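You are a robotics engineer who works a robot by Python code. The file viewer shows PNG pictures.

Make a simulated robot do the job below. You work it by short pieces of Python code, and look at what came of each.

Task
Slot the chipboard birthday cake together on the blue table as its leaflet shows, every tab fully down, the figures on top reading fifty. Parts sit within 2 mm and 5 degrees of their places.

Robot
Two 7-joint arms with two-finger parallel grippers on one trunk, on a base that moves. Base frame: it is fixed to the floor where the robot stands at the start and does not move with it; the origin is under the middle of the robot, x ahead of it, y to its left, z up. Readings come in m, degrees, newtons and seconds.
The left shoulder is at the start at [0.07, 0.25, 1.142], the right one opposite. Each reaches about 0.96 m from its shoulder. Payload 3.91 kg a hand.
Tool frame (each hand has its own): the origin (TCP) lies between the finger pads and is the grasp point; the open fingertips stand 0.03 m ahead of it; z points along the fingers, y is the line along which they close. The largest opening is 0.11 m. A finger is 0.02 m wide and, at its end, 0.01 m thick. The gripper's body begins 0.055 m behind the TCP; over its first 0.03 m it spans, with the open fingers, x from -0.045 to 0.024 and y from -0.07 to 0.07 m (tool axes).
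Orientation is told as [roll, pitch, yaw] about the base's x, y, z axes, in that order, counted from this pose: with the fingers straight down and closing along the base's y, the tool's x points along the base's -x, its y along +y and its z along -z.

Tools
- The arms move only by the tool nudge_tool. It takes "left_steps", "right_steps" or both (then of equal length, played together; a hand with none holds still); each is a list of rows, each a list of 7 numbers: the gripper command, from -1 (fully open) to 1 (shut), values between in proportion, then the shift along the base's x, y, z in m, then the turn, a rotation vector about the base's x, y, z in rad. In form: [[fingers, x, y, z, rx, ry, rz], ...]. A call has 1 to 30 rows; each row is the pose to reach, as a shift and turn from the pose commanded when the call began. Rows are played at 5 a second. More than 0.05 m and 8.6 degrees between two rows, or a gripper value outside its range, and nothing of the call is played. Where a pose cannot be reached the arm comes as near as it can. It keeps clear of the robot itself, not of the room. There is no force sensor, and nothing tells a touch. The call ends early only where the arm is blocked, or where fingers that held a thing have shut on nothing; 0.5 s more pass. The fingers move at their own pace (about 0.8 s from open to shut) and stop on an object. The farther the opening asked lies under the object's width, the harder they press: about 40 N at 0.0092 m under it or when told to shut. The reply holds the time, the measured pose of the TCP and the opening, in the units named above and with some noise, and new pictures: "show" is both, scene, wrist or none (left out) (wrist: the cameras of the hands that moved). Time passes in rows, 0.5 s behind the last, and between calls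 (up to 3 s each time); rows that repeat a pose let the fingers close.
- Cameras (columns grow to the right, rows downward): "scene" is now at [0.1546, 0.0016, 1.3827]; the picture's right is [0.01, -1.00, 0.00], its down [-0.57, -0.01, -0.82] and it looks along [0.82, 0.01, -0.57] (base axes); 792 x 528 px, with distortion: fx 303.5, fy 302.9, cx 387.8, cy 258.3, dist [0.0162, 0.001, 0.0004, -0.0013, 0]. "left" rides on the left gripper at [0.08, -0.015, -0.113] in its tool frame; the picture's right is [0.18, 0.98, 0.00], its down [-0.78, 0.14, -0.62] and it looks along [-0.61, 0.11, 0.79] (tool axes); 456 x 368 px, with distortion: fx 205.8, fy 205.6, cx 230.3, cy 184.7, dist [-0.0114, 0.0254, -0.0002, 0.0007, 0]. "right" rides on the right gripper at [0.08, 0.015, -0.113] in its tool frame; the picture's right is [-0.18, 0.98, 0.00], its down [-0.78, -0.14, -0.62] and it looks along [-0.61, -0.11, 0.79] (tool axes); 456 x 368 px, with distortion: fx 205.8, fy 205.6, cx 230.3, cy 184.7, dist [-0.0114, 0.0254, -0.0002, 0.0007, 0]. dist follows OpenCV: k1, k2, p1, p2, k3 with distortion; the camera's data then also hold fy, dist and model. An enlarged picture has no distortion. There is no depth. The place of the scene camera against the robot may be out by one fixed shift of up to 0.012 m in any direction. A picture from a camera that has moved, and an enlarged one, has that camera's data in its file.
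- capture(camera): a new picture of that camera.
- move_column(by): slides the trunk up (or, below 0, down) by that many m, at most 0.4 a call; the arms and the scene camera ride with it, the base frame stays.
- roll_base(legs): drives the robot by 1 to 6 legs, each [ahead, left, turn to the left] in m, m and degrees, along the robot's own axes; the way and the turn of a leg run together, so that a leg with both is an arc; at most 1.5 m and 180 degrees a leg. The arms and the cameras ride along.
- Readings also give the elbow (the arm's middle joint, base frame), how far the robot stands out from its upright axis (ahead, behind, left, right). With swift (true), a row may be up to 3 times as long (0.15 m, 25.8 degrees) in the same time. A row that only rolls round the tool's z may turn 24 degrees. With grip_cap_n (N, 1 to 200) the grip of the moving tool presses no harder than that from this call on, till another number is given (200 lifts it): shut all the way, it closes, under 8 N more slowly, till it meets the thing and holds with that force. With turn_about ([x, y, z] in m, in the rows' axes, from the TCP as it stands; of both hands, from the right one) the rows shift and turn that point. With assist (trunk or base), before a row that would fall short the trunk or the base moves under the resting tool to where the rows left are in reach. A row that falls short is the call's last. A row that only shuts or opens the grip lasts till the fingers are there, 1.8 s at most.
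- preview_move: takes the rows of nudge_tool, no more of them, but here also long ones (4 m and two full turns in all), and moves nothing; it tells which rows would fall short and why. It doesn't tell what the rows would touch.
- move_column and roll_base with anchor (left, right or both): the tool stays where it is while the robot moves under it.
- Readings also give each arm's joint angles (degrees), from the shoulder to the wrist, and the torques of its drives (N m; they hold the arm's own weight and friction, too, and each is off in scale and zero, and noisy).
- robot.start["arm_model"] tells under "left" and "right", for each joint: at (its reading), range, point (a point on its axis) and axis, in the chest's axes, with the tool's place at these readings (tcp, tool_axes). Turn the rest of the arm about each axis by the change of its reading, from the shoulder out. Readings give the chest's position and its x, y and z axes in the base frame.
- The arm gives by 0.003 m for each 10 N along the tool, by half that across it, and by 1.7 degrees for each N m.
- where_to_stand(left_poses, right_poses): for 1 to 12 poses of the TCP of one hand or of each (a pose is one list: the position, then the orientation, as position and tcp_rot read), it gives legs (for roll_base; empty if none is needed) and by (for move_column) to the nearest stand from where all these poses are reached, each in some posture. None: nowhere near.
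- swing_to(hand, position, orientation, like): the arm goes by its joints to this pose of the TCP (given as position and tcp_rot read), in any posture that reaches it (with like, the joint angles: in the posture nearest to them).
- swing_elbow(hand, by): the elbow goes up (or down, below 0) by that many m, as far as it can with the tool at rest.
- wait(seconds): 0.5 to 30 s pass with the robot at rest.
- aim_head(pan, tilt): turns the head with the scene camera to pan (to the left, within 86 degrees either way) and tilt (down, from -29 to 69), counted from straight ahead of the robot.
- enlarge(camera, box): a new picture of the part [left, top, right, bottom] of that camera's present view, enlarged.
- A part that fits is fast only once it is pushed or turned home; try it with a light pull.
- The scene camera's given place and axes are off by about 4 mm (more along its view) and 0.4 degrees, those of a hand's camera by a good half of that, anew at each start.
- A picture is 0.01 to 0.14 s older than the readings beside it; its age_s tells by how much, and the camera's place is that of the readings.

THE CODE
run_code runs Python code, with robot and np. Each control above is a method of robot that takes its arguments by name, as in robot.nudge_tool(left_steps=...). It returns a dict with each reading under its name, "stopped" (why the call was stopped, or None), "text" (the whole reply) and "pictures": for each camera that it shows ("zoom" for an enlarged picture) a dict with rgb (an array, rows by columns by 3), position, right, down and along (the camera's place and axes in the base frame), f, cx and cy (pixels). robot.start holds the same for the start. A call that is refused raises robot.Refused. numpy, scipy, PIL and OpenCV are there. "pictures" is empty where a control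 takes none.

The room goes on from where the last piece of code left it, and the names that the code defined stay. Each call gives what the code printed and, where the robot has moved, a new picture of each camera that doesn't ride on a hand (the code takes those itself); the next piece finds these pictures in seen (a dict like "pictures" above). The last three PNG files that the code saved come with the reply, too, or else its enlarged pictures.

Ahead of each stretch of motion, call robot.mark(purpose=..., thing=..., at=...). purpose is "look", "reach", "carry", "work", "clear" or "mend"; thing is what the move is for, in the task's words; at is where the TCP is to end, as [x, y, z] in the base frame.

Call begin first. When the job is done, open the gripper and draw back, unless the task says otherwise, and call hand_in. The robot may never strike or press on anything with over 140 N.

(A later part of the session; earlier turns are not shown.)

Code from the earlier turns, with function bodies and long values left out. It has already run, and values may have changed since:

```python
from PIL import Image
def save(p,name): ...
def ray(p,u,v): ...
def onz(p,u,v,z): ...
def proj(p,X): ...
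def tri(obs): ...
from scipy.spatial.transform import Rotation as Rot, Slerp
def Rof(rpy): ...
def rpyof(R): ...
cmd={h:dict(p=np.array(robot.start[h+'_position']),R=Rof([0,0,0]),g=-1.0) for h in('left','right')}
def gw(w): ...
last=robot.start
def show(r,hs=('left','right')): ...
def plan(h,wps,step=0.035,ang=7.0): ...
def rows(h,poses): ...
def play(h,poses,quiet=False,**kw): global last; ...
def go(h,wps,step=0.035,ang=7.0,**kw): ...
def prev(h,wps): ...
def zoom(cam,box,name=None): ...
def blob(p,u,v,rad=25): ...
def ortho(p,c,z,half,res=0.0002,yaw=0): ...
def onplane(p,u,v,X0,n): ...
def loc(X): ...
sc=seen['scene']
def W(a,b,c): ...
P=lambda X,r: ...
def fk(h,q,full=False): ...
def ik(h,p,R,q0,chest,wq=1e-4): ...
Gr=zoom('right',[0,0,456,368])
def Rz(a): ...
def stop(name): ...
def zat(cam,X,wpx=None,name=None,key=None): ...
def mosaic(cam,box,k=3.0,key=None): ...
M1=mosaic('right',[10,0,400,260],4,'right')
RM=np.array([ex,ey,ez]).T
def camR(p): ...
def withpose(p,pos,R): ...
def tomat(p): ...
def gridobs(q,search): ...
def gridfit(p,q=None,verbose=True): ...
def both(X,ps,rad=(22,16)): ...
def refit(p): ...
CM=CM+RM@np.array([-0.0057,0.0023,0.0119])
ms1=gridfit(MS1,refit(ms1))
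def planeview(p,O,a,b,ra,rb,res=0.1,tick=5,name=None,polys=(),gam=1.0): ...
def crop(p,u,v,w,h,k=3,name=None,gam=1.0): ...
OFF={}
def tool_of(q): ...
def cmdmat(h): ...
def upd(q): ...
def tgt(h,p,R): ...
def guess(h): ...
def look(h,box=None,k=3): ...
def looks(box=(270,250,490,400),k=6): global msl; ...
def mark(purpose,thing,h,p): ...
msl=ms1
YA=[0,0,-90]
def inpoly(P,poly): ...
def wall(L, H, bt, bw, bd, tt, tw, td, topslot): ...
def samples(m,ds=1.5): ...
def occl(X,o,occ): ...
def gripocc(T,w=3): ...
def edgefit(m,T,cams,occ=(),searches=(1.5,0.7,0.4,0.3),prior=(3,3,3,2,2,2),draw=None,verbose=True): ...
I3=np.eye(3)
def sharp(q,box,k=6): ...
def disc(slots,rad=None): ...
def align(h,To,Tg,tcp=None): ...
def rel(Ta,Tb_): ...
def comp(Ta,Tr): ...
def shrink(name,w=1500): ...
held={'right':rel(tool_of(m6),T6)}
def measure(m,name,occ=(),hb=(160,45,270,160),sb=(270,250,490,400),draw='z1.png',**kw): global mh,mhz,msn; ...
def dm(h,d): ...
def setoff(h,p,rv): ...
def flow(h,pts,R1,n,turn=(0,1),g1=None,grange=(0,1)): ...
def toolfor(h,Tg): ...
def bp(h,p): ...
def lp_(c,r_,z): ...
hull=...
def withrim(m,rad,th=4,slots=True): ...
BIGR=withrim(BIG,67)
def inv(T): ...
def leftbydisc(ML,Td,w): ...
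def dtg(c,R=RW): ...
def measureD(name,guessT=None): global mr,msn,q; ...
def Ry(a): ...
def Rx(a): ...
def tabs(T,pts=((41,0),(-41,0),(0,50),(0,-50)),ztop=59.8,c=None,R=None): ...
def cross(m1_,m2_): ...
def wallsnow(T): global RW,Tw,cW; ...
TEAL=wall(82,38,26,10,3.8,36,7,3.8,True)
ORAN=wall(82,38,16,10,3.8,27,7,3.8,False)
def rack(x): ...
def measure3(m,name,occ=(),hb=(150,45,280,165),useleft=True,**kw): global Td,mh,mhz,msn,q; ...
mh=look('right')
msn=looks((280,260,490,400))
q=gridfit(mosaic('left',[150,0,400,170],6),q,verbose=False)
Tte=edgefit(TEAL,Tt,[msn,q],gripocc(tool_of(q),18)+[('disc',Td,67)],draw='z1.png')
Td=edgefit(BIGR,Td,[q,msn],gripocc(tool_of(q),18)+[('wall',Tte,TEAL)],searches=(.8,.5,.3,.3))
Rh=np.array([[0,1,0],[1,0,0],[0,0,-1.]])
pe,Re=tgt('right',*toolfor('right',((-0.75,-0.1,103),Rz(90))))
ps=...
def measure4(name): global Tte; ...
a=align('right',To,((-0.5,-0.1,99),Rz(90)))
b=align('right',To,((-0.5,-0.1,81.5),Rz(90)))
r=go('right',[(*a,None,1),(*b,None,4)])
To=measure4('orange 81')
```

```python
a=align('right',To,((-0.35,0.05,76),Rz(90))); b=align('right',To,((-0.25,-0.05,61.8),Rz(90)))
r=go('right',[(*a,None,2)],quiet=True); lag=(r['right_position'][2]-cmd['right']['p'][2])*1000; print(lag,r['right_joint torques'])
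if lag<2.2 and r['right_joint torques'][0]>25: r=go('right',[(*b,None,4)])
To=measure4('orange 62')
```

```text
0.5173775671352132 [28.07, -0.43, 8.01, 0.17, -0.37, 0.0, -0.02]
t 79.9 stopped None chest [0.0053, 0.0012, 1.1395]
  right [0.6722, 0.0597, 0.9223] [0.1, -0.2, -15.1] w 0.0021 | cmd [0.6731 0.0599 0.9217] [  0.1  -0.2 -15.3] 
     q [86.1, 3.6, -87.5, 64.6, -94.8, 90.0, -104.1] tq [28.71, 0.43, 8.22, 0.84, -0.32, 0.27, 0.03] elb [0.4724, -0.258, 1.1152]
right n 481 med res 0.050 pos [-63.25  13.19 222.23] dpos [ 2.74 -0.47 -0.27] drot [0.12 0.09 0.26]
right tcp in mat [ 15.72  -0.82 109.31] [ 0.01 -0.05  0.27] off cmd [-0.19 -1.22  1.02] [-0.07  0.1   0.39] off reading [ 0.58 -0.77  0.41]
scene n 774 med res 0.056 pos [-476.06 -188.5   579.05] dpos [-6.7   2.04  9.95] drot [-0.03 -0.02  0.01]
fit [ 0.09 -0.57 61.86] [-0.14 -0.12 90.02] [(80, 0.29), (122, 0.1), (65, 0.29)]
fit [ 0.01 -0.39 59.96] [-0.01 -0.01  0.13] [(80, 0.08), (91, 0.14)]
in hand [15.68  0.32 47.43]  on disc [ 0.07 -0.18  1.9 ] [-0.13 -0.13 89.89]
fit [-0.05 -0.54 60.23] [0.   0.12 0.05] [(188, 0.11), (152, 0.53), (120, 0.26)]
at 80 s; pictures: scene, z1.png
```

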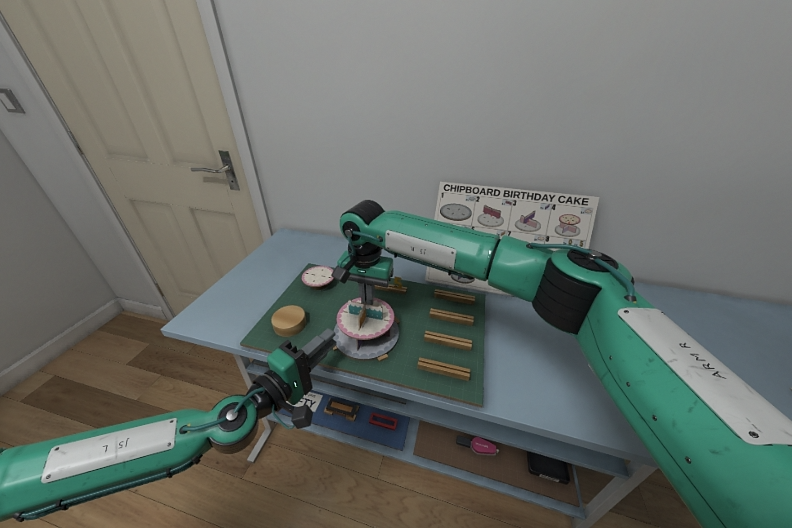

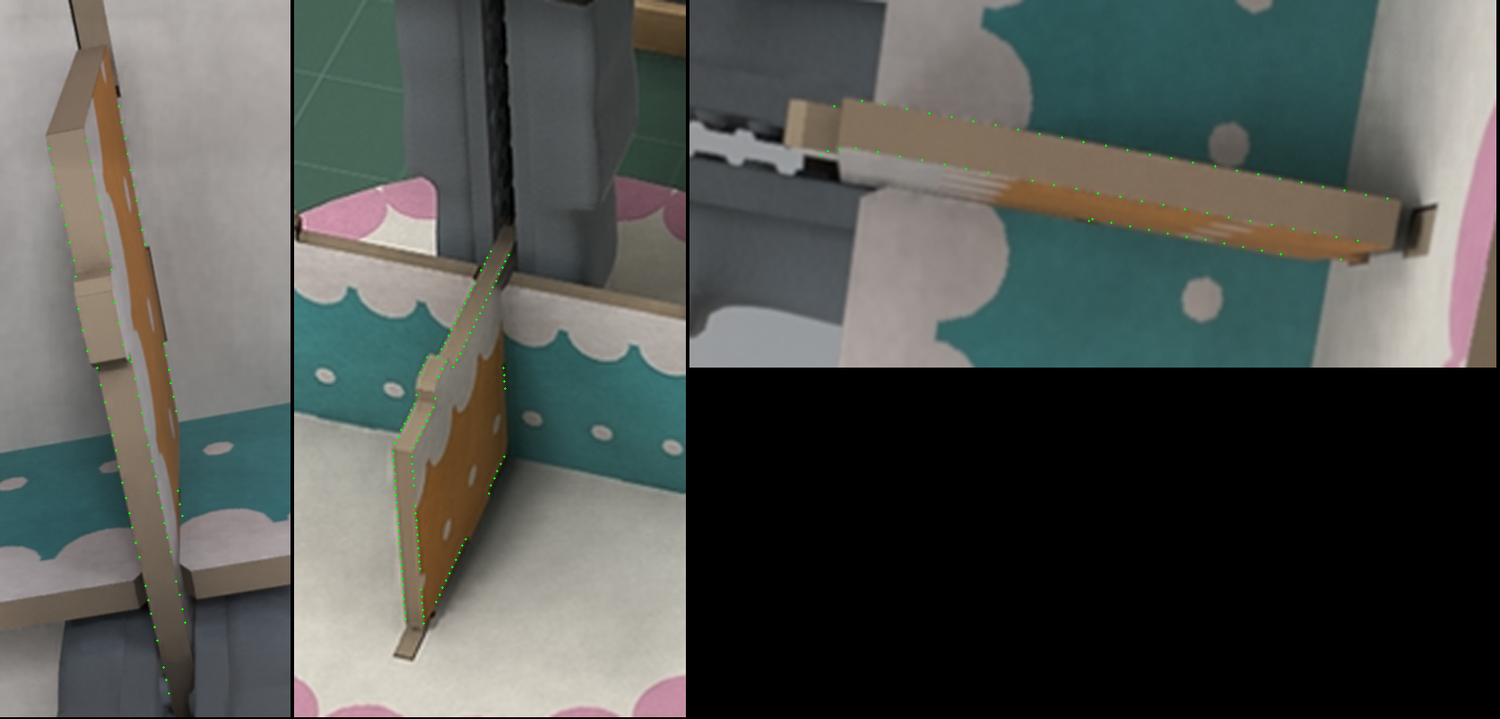

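```python
r=go('right',[(dm('right',(0.3,0.4,-5.5)),None,None,2),(None,None,None,1),(dm('right',(0,0.3,-1.0)),None,None,2)])
To=measure4('orange home'); Tor=To
print('caster',onz(Gr,152,73,0.03),onz(M1,345,740,0.03),'seat',onz(Gr,128,120,0.47),onz(M1,165,775,0.47))
print('table feet',onz(sc,250,461,0.02),onz(sc,585,525,0.1))
for uv in [(10,495),(110,538),(200,550),(260,545)]: print('robot base',onz(M1,*uv,0.28))
dB=RM.T@np.array([120,0,0.]); print(dB)
OFF['left']['p']=np.array([1.2,0,1.0]); OFF['left']['R']=I3
pe,Re=tgt('left',np.array([140.5,195.1,135])-dB,[0,0,0])
psL=flow('left',[bp('left',(-112,95,135)),bp('left',(-50,150,160)),pe],Re,17,turn=(0.05,0.95),g1=-1,grange=(0.5,1))
print(robot.preview_move(left_steps=rows('left',psL))['text'])
d=np.array([0.12,0,0])
prev('right',[(bp('right',(15,0,160)),None,None),(bp('right',(-120,-200,190)),None,None)]+[(bp('right',p)-d,tgt('right',p,YA)[1],None) for p in [(176,-35,120),(176,-35,55),(176,-35,190),(0,16,160),(176,35,120),(176,35,55),(176,35,190),(0,-16,160)]]);
```

```text
t 81.1 stopped None chest [0.0052, 0.0011, 1.1394]
  right [0.6724, 0.0602, 0.9202] [0.0, -0.1, -15.1] w 0.0021 | cmd [0.6731 0.0602 0.9207] [  0.1  -0.2 -15.3] 
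     q [86.0, 3.5, -87.6, 64.3, -94.8, 90.0, -104.2] tq [27.94, -0.5, 7.82, 0.75, -0.34, -0.06, 0.0] elb [0.4682, -0.2531, 1.1148]
right n 478 med res 0.049 pos [-62.72  13.39 220.5 ] dpos [ 2.81 -2.78 -0.5 ] drot [0.07 0.1  0.16]
right tcp in mat [ 15.98  -0.74 107.4 ] [-0.05  0.08  0.28] off cmd [ 0.07 -1.44  0.12] [-0.13  0.24  0.39] off reading [ 0.78 -1.23  0.6 ]
scene n 772 med res 0.056 pos [-476.31 -188.72  578.98] dpos [-6.78  1.97  9.98] drot [-0.03 -0.02  0.01]
fit [ 0.31 -0.53 60.09] [-0.17 -0.04 90.06] [(83, 0.28), (131, 0.1), (61, 0.26)]
fit [ 0.07 -0.36 59.92] [-0.02 -0.02  0.1 ] [(100, 0.1), (101, 0.12)]
in hand [15.61  0.33 47.33]  on disc [ 0.23 -0.17  0.17] [-0.15 -0.06 89.96]
fit [ 0.02 -0.49 60.18] [-0.01  0.13  0.02] [(186, 0.13), (153, 0.53), (120, 0.27)]
caster [ 0.1656 -0.6539  0.03  ] [-0.3352 -0.6652  0.03  ] seat [ 0.2295 -0.6943  0.47  ] [-0.0978 -0.4195  0.47  ]
table feet [0.6935 0.5544 0.02  ] [ 0.4907 -0.6359  0.1   ]
robot base [-0.2067 -0.1642  0.28  ]
robot base [-0.1464 -0.23    0.28  ]
robot base [-0.0646 -0.267   0.28  ]
robot base [ 0.0017 -0.2794  0.28  ]
[115.802   31.4627   0.    ]
left hand would fall short: row 8 (row 8: joint 3, 7 at its end (1 is at the shoulder); short by 0.021 m and 8.0 degrees; another posture of the arm reaches the last pose; with assist the robot looks for a place from which the rows are in reach)
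every row is in reach
at 81 s; pictures: scene, z1.png
```

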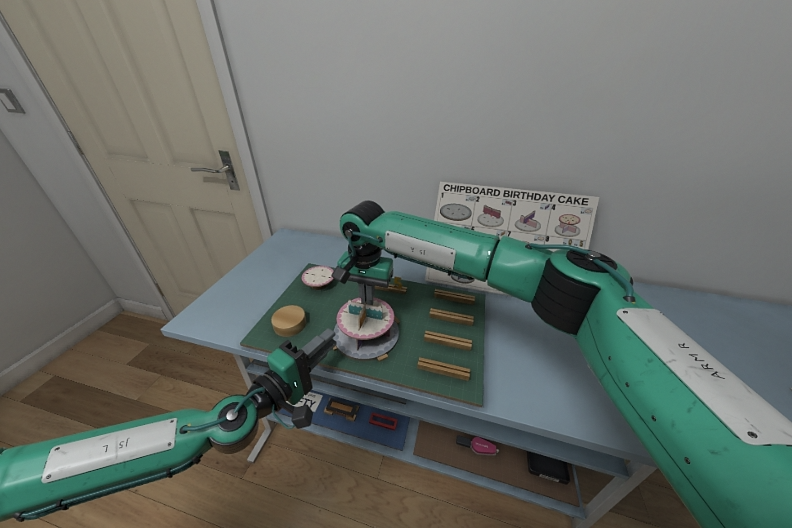

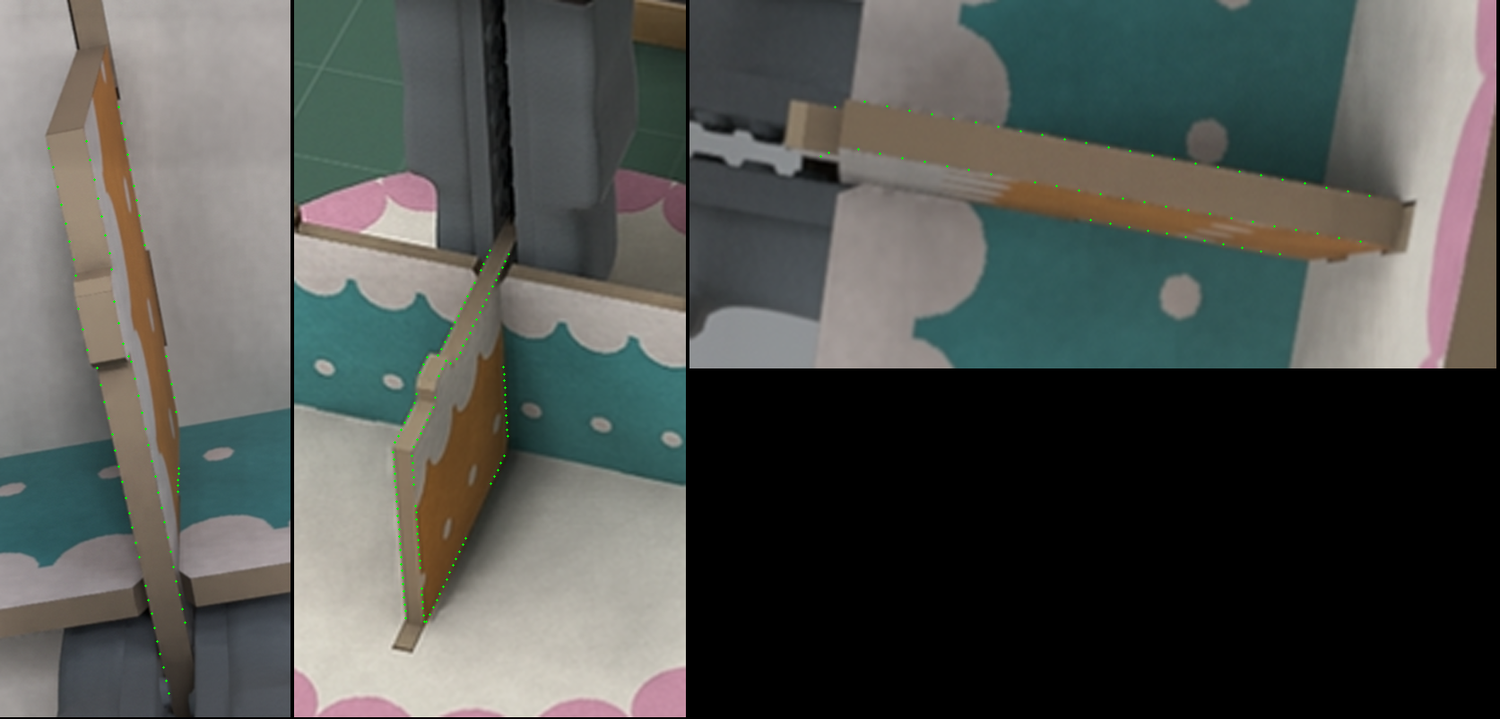

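```python
mark('clear','orange wall','right',(-115,-200,190))
r=go('right',[(None,None,gw(0.02),1),(dm('right',(1,0,14)),None,None,1),(dm('right',(1,0,42)),None,None,1)],quiet=True)
ps=flow('right',[bp('right',(0,-30,175)),bp('right',(-115,-200,190))],cmd['right']['R'],8)
r=play('right',ps)
stop('right parked2'); msn=looks((280,260,490,400)); q=gridfit(mosaic('left',[150,0,400,170],6),q,verbose=False)
oc=gripocc(tool_of(q),18)+[('disc',Td,67)]
Tte=edgefit(TEAL,Tte,[msn,q],oc+[('wall',Tor,ORAN)],searches=(.8,.5,.3)); Tor=edgefit(ORAN,Tor,[msn,q],oc+[('wall',Tte,TEAL)],searches=(.8,.5,.3)); Image.fromarray(np.rot90(q['rgb'],-1)).resize((612,900)).save('z1.png')
cands={}
for nm,via,turn in [('a',[(-112,120,120),(-60,165,150)],(0.25,1)),('b',[(-100,130,110),(-40,165,130)],(0.3,1)),('c',[(-112,95,135),(-50,150,160)],(0,0.75)),('d',[(-115,140,100),(-70,180,115)],(0.1,1)),('e',[(-100,110,110),(-40,160,120)],(0,0.9))]:
    for n in (19,):
        ps=flow('left',[bp('left',v) for v in via]+[pe],Re,n,turn=turn,g1=-1,grange=(0.5,1)); cands[nm]=ps
        print(nm,robot.preview_move(left_steps=rows('left',ps))['text'][:150])
print(last['left_joint angles'],np.degrees(np.linalg.norm(Rot.from_matrix(Re@cmd['left']['R'].T).as_rotvec())))
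```

```text
t 84.6 stopped None chest [0.0045, 0.001, 1.1407]
  right [0.4918, -0.0984, 1.0037] [0.0, -0.1, -15.1] w 0.0201 | cmd [ 0.4945 -0.0977  1.0033] [  0.1  -0.2 -15.3] 
     q [90.0, 34.2, -81.4, 115.2, -86.7, 97.7, -83.7] tq [22.14, -0.62, 8.94, -1.41, -0.21, 0.1, -0.18] elb [0.4116, -0.4597, 1.1439]
scene n 696 med res 0.064 pos [-476.15 -189.88  579.18] dpos [-6.49  1.88 10.08] drot [-0.02 -0.01  0.02]
fit [-0.23 -0.48 60.27] [-0.02 -0.   -0.07] [(151, 0.09), (123, 0.1)]
fit [ 0.28 -0.48 59.85] [ 0.09  0.04 90.13] [(190, 0.09), (53, 0.18)]
a every row is in reach
b every row is in reach
c left hand would fall short: row 6, 7, 8, 9, 10, 11, 12, 13 (row 6: joint 3, 7 at its end (1 is at the shoulder); short by 0.004 m and 3.0 degrees; ano
d every row is in reach
e every row is in reach
[45.6, 57.7, -81.2, 122.9, -53.2, -33.5, -159.3] 109.05914235440349
at 85 s; pictures: scene, z1.png
```

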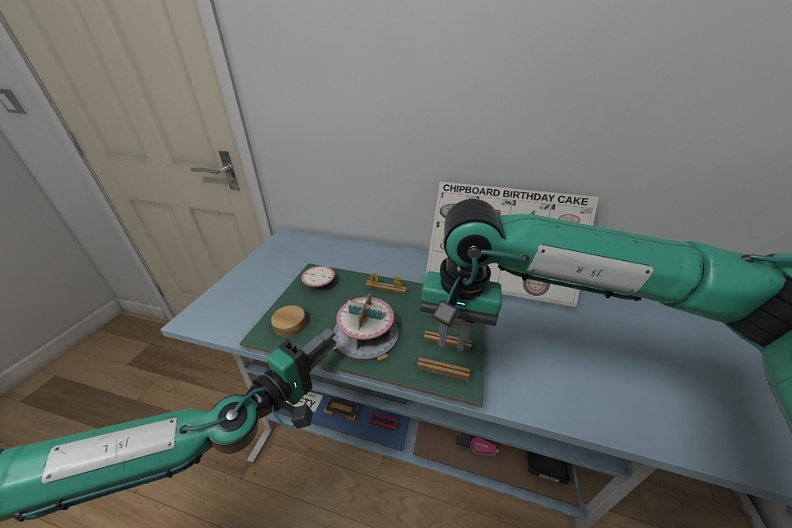

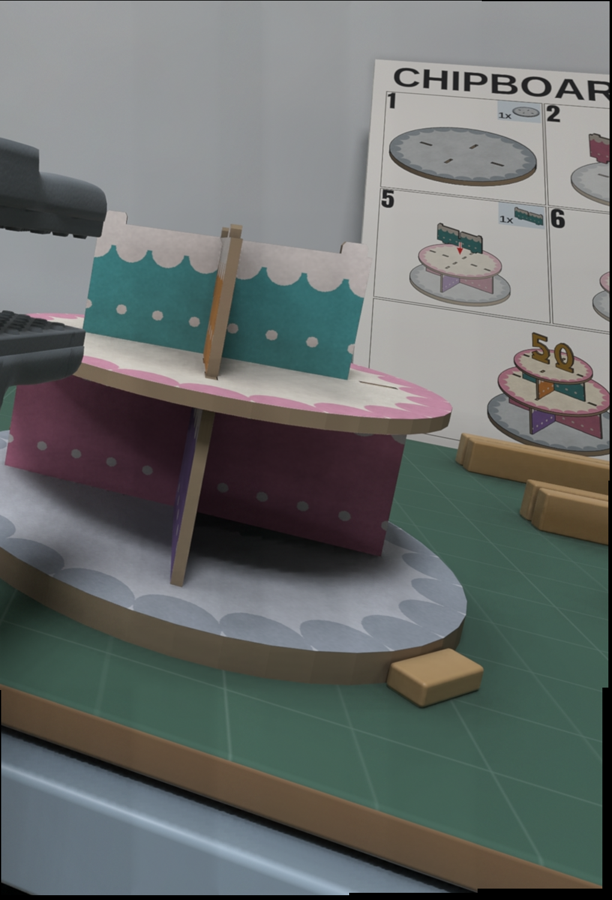

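```python
ps=cands['a']; cl=[]
for p,R,g in ps:
    w=(1-g)*55; hh=np.vstack([hull,[[0,w/2+12,30],[0,-w/2-12,30]]])
    X=(RM.T@(p-CM)*1000)+hh@(RM.T@R).T; cl.append((np.hypot(np.maximum(-120-X[:,0],0),np.maximum(X[:,2]-30,0)).min(),np.hypot(np.maximum(np.hypot(X[:,0],X[:,1])-68,0),np.maximum(X[:,2]-103,0)).min()))
print(np.round(cl).T)
assert np.min(cl)>20
mark('reach','small disc','left',(140.5,195.1,57))
r=play('left',ps)
```

```text
[[34. 38. 41. 40. 40. 44. 52. 64. 74. 78. 79. 76. 73. 71. 70. 69. 69. 71. 74.]
 [37. 42. 47. 53. 60. 66. 70. 74. 79. 83. 84. 80. 75. 68. 61. 53. 44. 37. 31.]]
t 89.2 stopped None chest [0.0052, 0.0002, 1.1431]
  left [0.7218, 0.2163, 0.9481] [-0.2, 0.2, -15.2] w 0.11 | cmd [0.7232 0.2155 0.9474] [ -0.   -0.  -15.2] 
     q [108.8, 25.8, -125.2, 71.4, -64.2, 71.4, -159.1] tq [26.34, -1.73, 6.58, -4.66, 0.02, -0.03, 0.13] elb [0.4202, 0.4066, 1.2471]
at 89 s; pictures: scene
```

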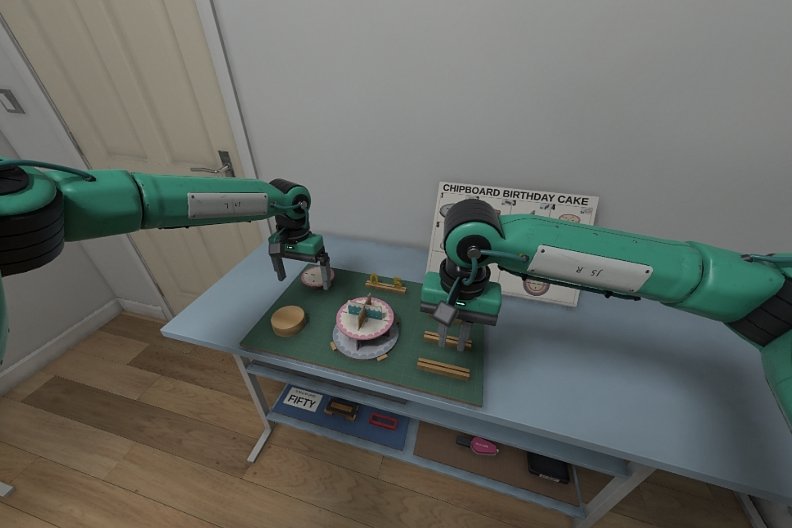

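```python
pv=prev('left',[(bp('left',p)-d,tgt('left',p,[0,0,0])[1],None) for p in [(140.5,195,57),(140.5,195,160),(0,0,160),(0,0,125),(0,0,190),(0,170,200)]])
assert 'every row' in pv['text']
r=robot.roll_base(legs=[[0.12,0,0]]); last=r; show(r); print(r['robot x, y, heading'])
```

```text
every row is in reach
t 90.9 stopped None chest [0.1268, -0.0012, 1.1416]
  left [0.8421, 0.2157, 0.9471] [-0.3, 0.1, -15.0] w 0.11 | cmd [0.7232 0.2155 0.9474] [ -0.   -0.  -15.2] 
     q [108.8, 25.8, -125.2, 71.3, -64.1, 71.4, -159.1] tq [26.4, -0.97, 7.12, -4.03, -0.01, 0.05, 0.14] elb [0.5391, 0.409, 1.2491]
  right [0.6136, -0.0985, 1.0029] [-0.1, 0.0, -15.0] w 0.0201 | cmd [ 0.4945 -0.0977  1.0033] [  0.1  -0.2 -15.3] 
     q [90.0, 34.2, -81.4, 115.2, -86.6, 97.7, -83.7] tq [21.83, -0.82, 8.58, -0.11, -0.05, 0.1, 0.03] elb [0.5325, -0.458, 1.1451]
[0.121, -0.0032, 0.2]
at 91 s; pictures: scene
```

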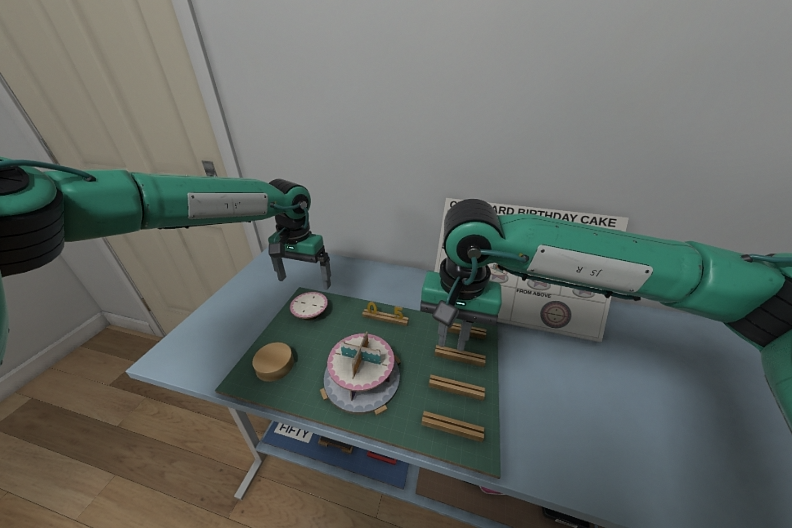

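```python
for h in cmd: cmd[h]['p']=cmd[h]['p']+[0.121,-0.0004,0]; cmd[h]['R']=Rz(0.1)@cmd[h]['R']
msl=withpose(msl,msl['position']+RM.T@[121.5,-1,0],Rz(0.1)@camR(msl))
stop('after roll'); msn=looks((250,275,500,460)); ml=look('left',[20,0,440,215],4); mr=look('right',[200,0,456,190],6)
SM=disc([(0,36,3.4,7.4),(0,-36,3.4,7.4),(27,0,7.4,3.4),(-27,0,7.4,3.4),(0,16,3.4,12.4),(0,-16,3.4,12.4)]); SMR=withrim(SM,47)
Ts0=edgefit(SMR,((140.55,195.1,34),I3),[ml,msn,ms1],gripocc(tool_of(ml),110),searches=(.8,.5,.3))
oc=gripocc(tool_of(mr),20)+[('disc',Td,67)]
Tte=edgefit(TEAL,Tte,[msn,mr],oc+[('wall',Tor,ORAN)],searches=(.8,.5,.3)); Tor=edgefit(ORAN,Tor,[msn,mr],oc+[('wall',Tte,TEAL)],searches=(.8,.5,.3))
Td=edgefit(BIGR,Td,[msn,mr],gripocc(tool_of(mr),20)+[('wall',Tor,ORAN),('wall',Tte,TEAL)],searches=(.8,.5,.3))
save(ml,'z1.png'); shrink('z1.png',1200); save(mr,'z2.png'); shrink('z2.png',1000); save(msn,'z3.png'); shrink('z3.png',1200)
ml_r,mr_r,ms_r=ml,mr,msn
```

```text
scene n 937 med res 0.040 pos [-358.82 -159.02  579.38] dpos [-7.22  1.19 10.18] drot [ 0.01 -0.02  0.03]
left n 336 med res 0.027 pos [ 60.44 183.58 246.08] dpos [ 0.78  1.58 -0.12] drot [ 0.01  0.2  -0.08]
left tcp in mat [139.64 194.69 134.2 ] [-0.17 -0.11  0.11] off cmd [-0.73 -0.29  0.2 ] [-0.17 -0.11  0.01] off reading [ 1.45 -0.35  0.5 ]
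right n 453 med res 0.033 pos [ -78.77 -156.19  302.98] dpos [ 0.98 -2.69  0.98] drot [0.32 0.08 0.18]
right tcp in mat [  -0.07 -170.16  189.86] [-0.04  0.1   0.36] off cmd [-1.87 -2.94 -0.03] [-0.11  0.26  0.38] off reading [-0.14 -2.08  0.36]
fit [140.61 195.09  33.94] [-0.    0.04  0.02] [(251, 0.33), (331, 0.1), (332, 0.1)]
fit [ 0.08 -0.49 59.95] [0.09 0.17 0.08] [(152, 0.04), (190, 0.13)]
fit [ 0.11 -0.66 60.17] [ 0.11  0.02 90.1 ] [(207, 0.09), (223, 0.15)]
fit [-0.02 -0.43 60.11] [0.07 0.09 0.13] [(290, 0.12), (258, 0.14)]
at 91 s; pictures: z1.png, z2.png, z3.png
```

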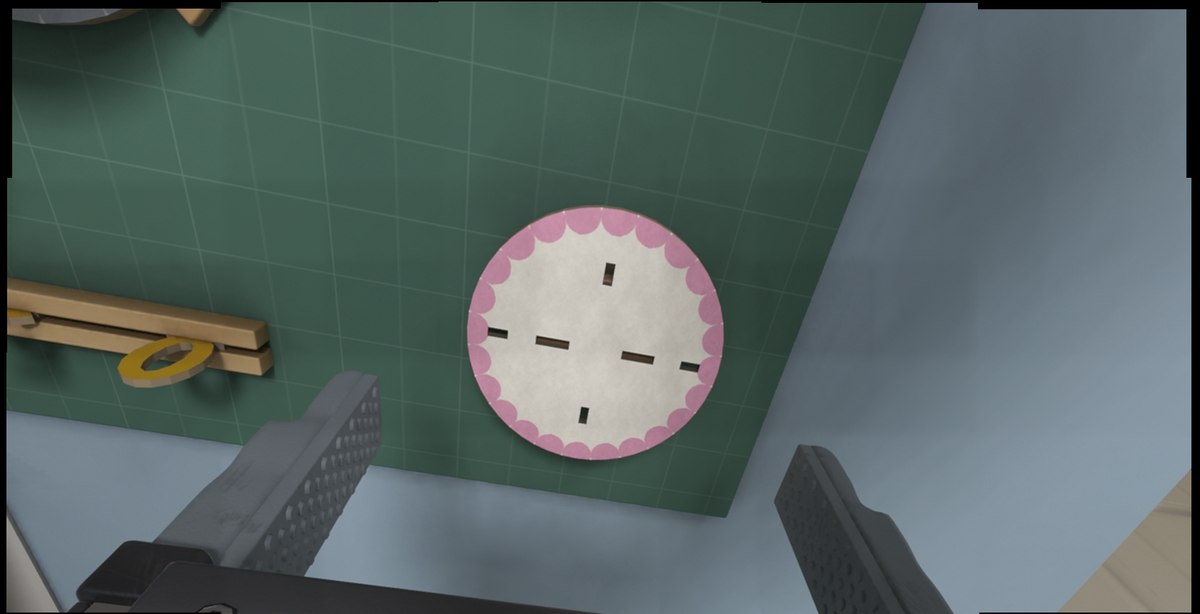

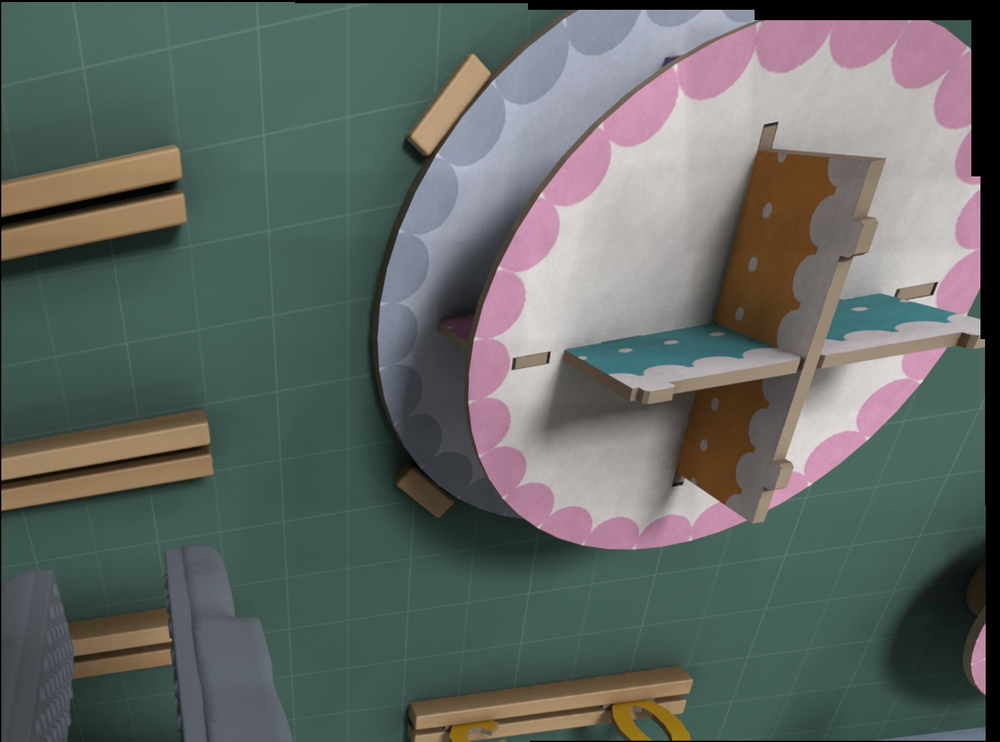

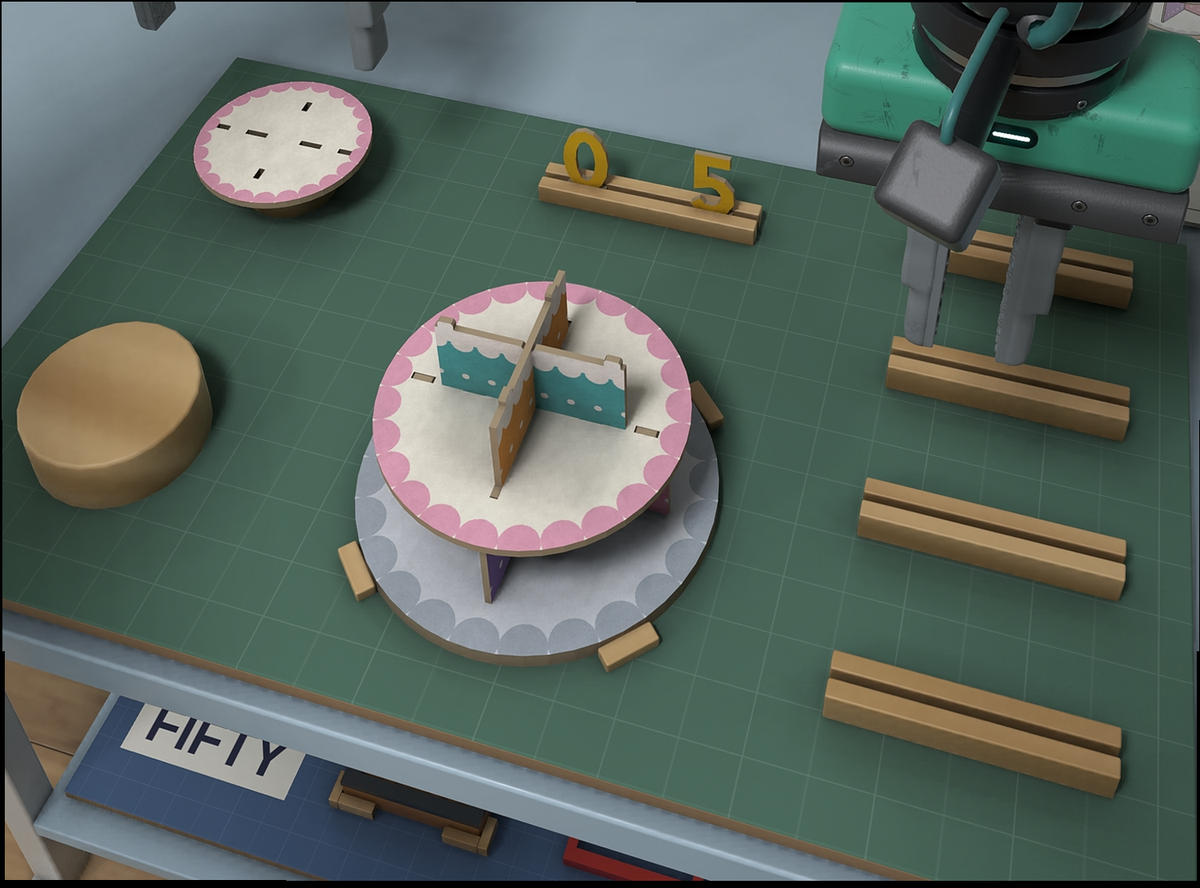

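```python
Y0=[0,0,0]
pe,Re=tgt('left',(140.5,195.1,49.5),Y0)
r=play('left',flow('left',[bp('left',(140.4,195.1,90)),pe],Re,5,g1=gw(0.106),grange=(0.5,1)))
stop('at small'); ml=look('left',[20,0,440,215],3); p_,R_=tool_of(ml)
assert np.hypot(p_[0]-140.6,p_[1]-195.1)<2.5
r=go('left',[(None,None,gw(0.08),1),(None,None,None,3)],grip_cap_n=25)
mark('carry','small disc','left',(0,-0.5,118))
r=go('left',[(dm('left',(0,0,4)),None,None,1),(dm('left',(0,0,25)),None,None,2)])
held['left']=rel((p_,R_),Ts0); held['left'][0][1]=0
def measureS(name,right=True):
    global ml,mr,msn
    stop(name); ml=look('left',[20,0,440,230],4); msn=looks((270,275,470,440)); cams=[ml,msn]
    if right: mr=gridfit(mosaic('right',[200,0,456,190],6),mr,verbose=False); cams.append(mr)
    T=edgefit(SMR,comp(tool_of(ml),held['left']),cams,gripocc(tool_of(ml),92),searches=(1.2,0.8,0.5,0.4,0.3,0.2),draw='z1.png'); shrink('z1.png')
    held['left']=rel(tool_of(ml),T); print('in hand',held['left'][0].round(2),rpyof(held['left'][1].T).round(2)); return T
Ts=measureS('small lifted',False)
```

```text
t 92.4 stopped None chest [0.1256, -0.0001, 1.1403]
  left [0.8439, 0.216, 0.8629] [-0.4, 0.2, -15.0] w 0.106 | cmd [0.8451 0.2152 0.8627] [  0.2   0.1 -15.2] 
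     q [99.1, 26.0, -121.5, 69.2, -71.3, 67.7, -157.9] tq [26.42, -0.91, 7.47, -3.73, 0.0, 0.02, 0.07] elb [0.5514, 0.4097, 1.1896]
left n 197 med res 0.040 pos [ 61.27 185.02 162.09] dpos [ 1.5   2.27 -0.11] drot [-0.01  0.36 -0.16]
left tcp in mat [140.13 196.09  49.97] [-0.22  0.06  0.15] off cmd [-1.1   0.71  0.67] [-0.4  -0.05  0.16] off reading [0.28 0.29 0.47]
t 94.4 stopped None chest [0.1256, -0.0003, 1.1403]
  left [0.8435, 0.2183, 0.8629] [-0.3, 0.4, -15.1] w 0.0927 | cmd [0.8451 0.2152 0.8627] [  0.2   0.1 -15.2] 
     q [99.1, 26.1, -121.4, 69.1, -71.2, 67.9, -158.1] tq [25.81, -0.42, 7.12, -3.4, 0.05, 0.08, 0.07] elb [0.5514, 0.4097, 1.1896]
t 95.4 stopped None chest [0.1255, -0.0003, 1.1403]
  left [0.843, 0.2158, 0.8886] [-0.3, 0.4, -15.1] w 0.0927 | cmd [0.8451 0.2152 0.8877] [  0.2   0.1 -15.2] 
     q [101.0, 26.7, -120.6, 70.1, -70.8, 69.9, -157.8] tq [26.61, -0.6, 7.28, -3.45, 0.01, 0.15, 0.08] elb [0.5472, 0.4138, 1.1991]
left n 227 med res 0.028 pos [ 60.74 184.42 186.58] dpos [ 1.28  2.06 -1.72] drot [-0.17  0.1  -0.19]
left tcp in mat [139.61 195.37  74.45] [-0.3   0.05  0.17] off cmd [-1.62 -0.02  0.15] [-0.47 -0.06  0.18] off reading [ 0.57 -0.01 -0.75]
scene n 761 med res 0.045 pos [-359.08 -159.53  579.62] dpos [-6.03  1.07 10.22] drot [0.03 0.03 0.05]
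fit [139.66 195.11  58.58] [-0.01  0.1   0.07] [(252, 0.26), (264, 0.13)]
in hand [-0.07 -0.17 15.87] [-0.29 -0.05  0.1 ]
at 95 s; pictures: scene, z1.png
```

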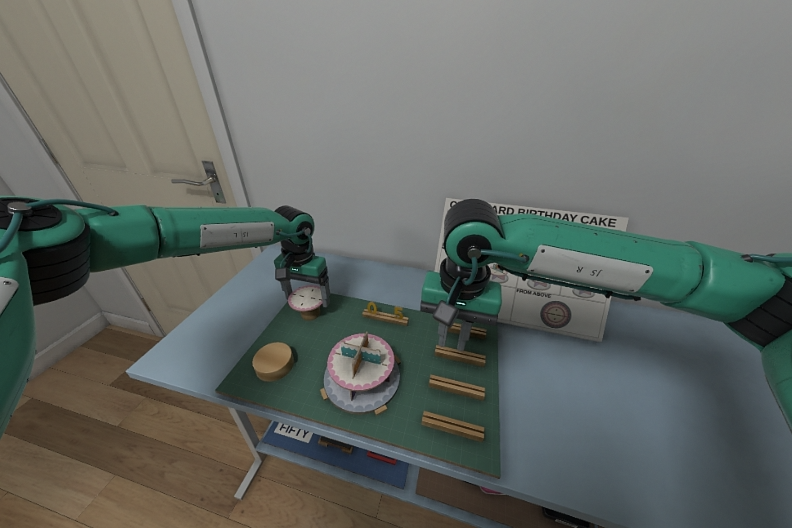

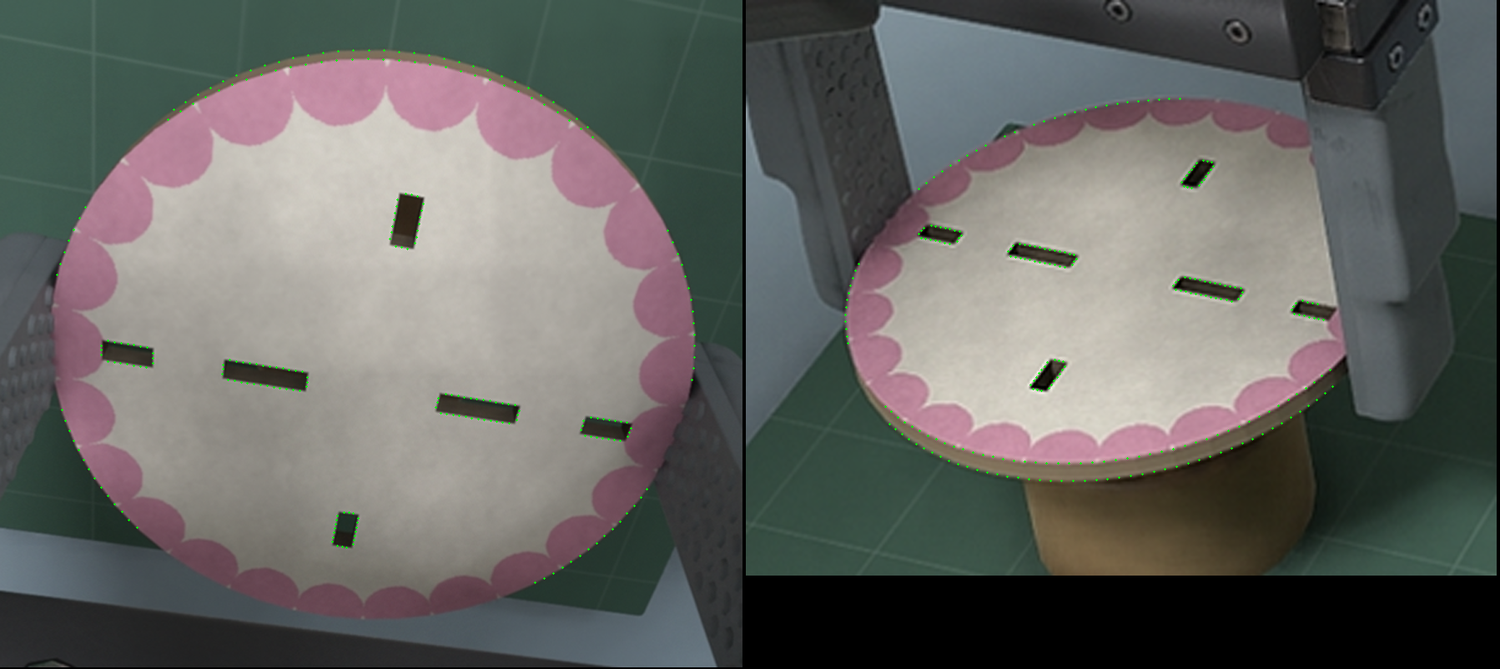

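```python
cU=np.array([0.17,-0.62,0]); RU=Rz(0.09)
OFF['left']['p']=np.array([-0.8,0.1,0.6])
pe,Re=tgt('left',*toolfor('left',(cU+[0,-0.14,110],RU@Rx(2))))
ps=flow('left',[bp('left',(125,175,125)),bp('left',(70,100,152)),bp('left',(6,8,150)),bp('left',(0.2,-1,138)),pe],Re,13)
pv=robot.preview_move(left_steps=rows('left',ps)); print(pv['text']); assert 'every row' in pv['text']
r=play('left',ps)
def upper(T):
    global Tte,Tor,Td
    oc=gripocc(tool_of(ml),92)+gripocc(tool_of(mr),20)+[('disc',T,48),('box',tool_of(ml),((40,-35,-160),(115,12,-95)))]
    Tte=edgefit(TEAL,Tte,[msn,mr],oc+[('disc',Td,67),('wall',Tor,ORAN)],searches=(.8,.5,.3),prior=(3,3,.05,.05,.1,.3))
    Tor=edgefit(ORAN,Tor,[msn,mr,ml],oc[:-1]+[('disc',Td,67),('wall',Tte,TEAL)],searches=(.8,.5,.3),prior=(3,3,.05,.1,.05,.3),draw='z2.png'); shrink('z2.png')
    for x,y in ((0,-36),(0,36),(27,0),(-27,0)):
        tb=Tte[0]+Tte[1]@[0,y,41.8] if x==0 else Tor[0]+Tor[1]@[0,-x,41.8]
        print('  slot',(x,y),'minus tab',(T[0]+T[1]@[x,y,-4]-tb).round(2))
Ts=measureS('small hover'); upper(Ts)
```

```text
every row is in reach
t 98.5 stopped None chest [0.1253, -0.0006, 1.1406]
  left [0.6564, 0.0632, 0.9377] [2.0, 0.1, -15.0] w 0.0927 | cmd [0.6582 0.0624 0.9387] [  2.2   0.  -15.2] 
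     q [113.3, 20.9, -120.4, 105.1, -73.9, 66.4, -120.0] tq [21.94, -0.82, 7.42, -3.48, -0.07, -0.01, 0.06] elb [0.5407, 0.3756, 1.2832]
left n 480 med res 0.053 pos [-78.86 -17.3  237.55] dpos [ 1.83  1.12 -0.55] drot [-0.09  0.25 -0.24]
left tcp in mat [ -0.15  -1.7  125.87] [2.06 0.12 0.21] off cmd [-1.03 -0.54  0.6 ] [-0.12  0.11  0.2 ] off reading [ 0.88 -0.89  1.57]
scene n 636 med res 0.048 pos [-358.88 -160.01  579.94] dpos [-5.72  0.93 10.24] drot [0.02 0.05 0.04]
fit [  0.02  -1.32 109.79] [2.4  0.12 0.14] [(247, 0.31), (246, 0.18), (119, 0.31)]
in hand [-0.2  -0.2  16.08] [-0.34  0.    0.07]
fit [ 0.11 -0.49 59.95] [0.09 0.17 0.08] [(6, 0.03), (0, 0)]
fit [ 0.12 -0.61 60.17] [ 0.11  0.01 90.14] [(54, 0.06), (34, 0.09), (1, 0.0)]
  slot (0, -36) minus tab [-0.19 -0.56  2.6 ]
  slot (0, 36) minus tab [-0.25 -0.63  5.5 ]
  slot (27, 0) minus tab [-0.18 -0.55  3.83]
  slot (-27, 0) minus tab [-0.18 -0.55  3.83]
at 98 s; pictures: scene, z1.png, z2.png
```

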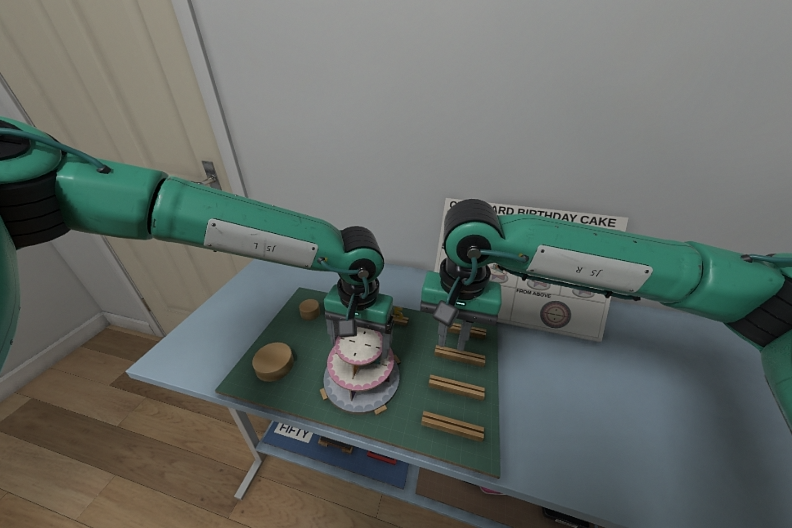

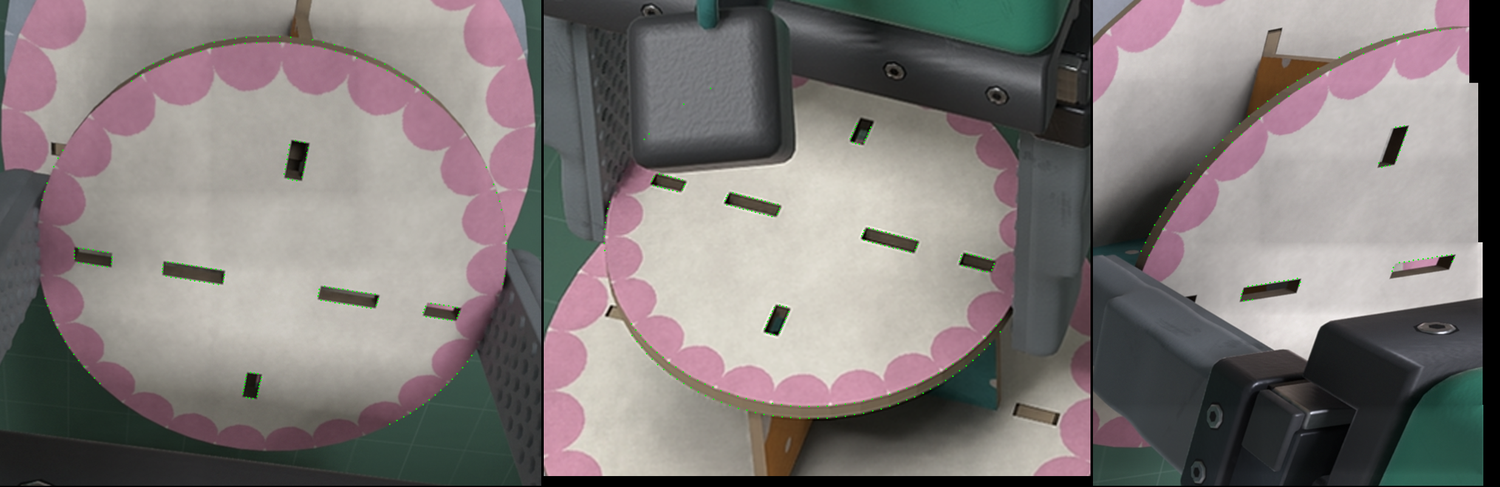

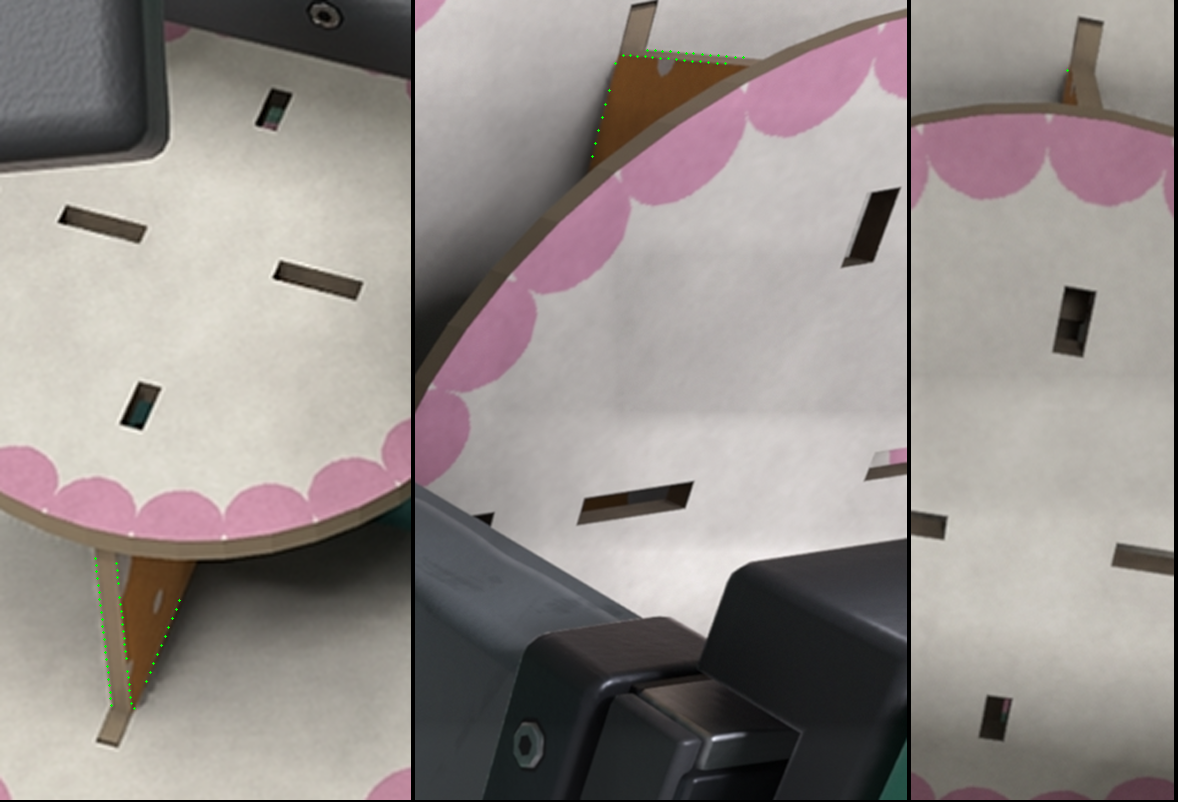

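```python
mark('work','small disc','left',(0.2,-0.5,118))
r=go('left',[(dm('left',(0.2,0.5,-1.6)),None,None,1),(dm('left',(0.2,0.5,-3.6)),None,None,2)])
Ts=measureS('small touch'); upper(Ts)
```

```text
t 99.1 stopped None chest [0.1242, -0.0004, 1.1418]
  left [0.6562, 0.0643, 0.9361] [2.0, 0.2, -15.0] w 0.0927 | cmd [0.6585 0.0628 0.9351] [  2.2   0.  -15.2] 
     q [113.1, 20.9, -120.5, 105.2, -74.1, 66.3, -120.0] tq [21.35, -0.2, 7.5, -3.7, -0.04, -0.01, 0.15] elb [0.5413, 0.3774, 1.2822]
left n 469 med res 0.054 pos [-78.98 -16.33 235.37] dpos [ 1.63  1.24 -0.13] drot [-0.13  0.3  -0.28]
left tcp in mat [ -0.28  -0.82 123.67] [2.03 0.13 0.19] off cmd [-1.37 -0.16  2.  ] [-0.15  0.12  0.18] off reading [ 1.23 -1.01  0.97]
scene n 638 med res 0.048 pos [-359.14 -159.91  580.  ] dpos [-5.93  1.25 10.3 ] drot [0.01 0.04 0.04]
fit [ -0.13  -0.43 107.62] [2.31 0.17 0.1 ] [(249, 0.32), (247, 0.21), (115, 0.4)]
in hand [-0.19 -0.18 16.05] [-0.28 -0.04  0.09]
fit [ 0.14 -0.49 59.95] [0.09 0.17 0.08] [(6, 0.04), (0, 0)]
fit [ 0.12 -0.59 60.17] [ 0.11  0.01 90.17] [(53, 0.07), (30, 0.09), (1, 0.31)]
  slot (0, -36) minus tab [-0.4   0.32  0.48]
  slot (0, 36) minus tab [-0.41  0.26  3.27]
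  slot (27, 0) minus tab [-0.34  0.28  1.63]
  slot (-27, 0) minus tab [-0.34  0.35  1.69]
at 99 s; pictures: scene, z1.png, z2.png
```

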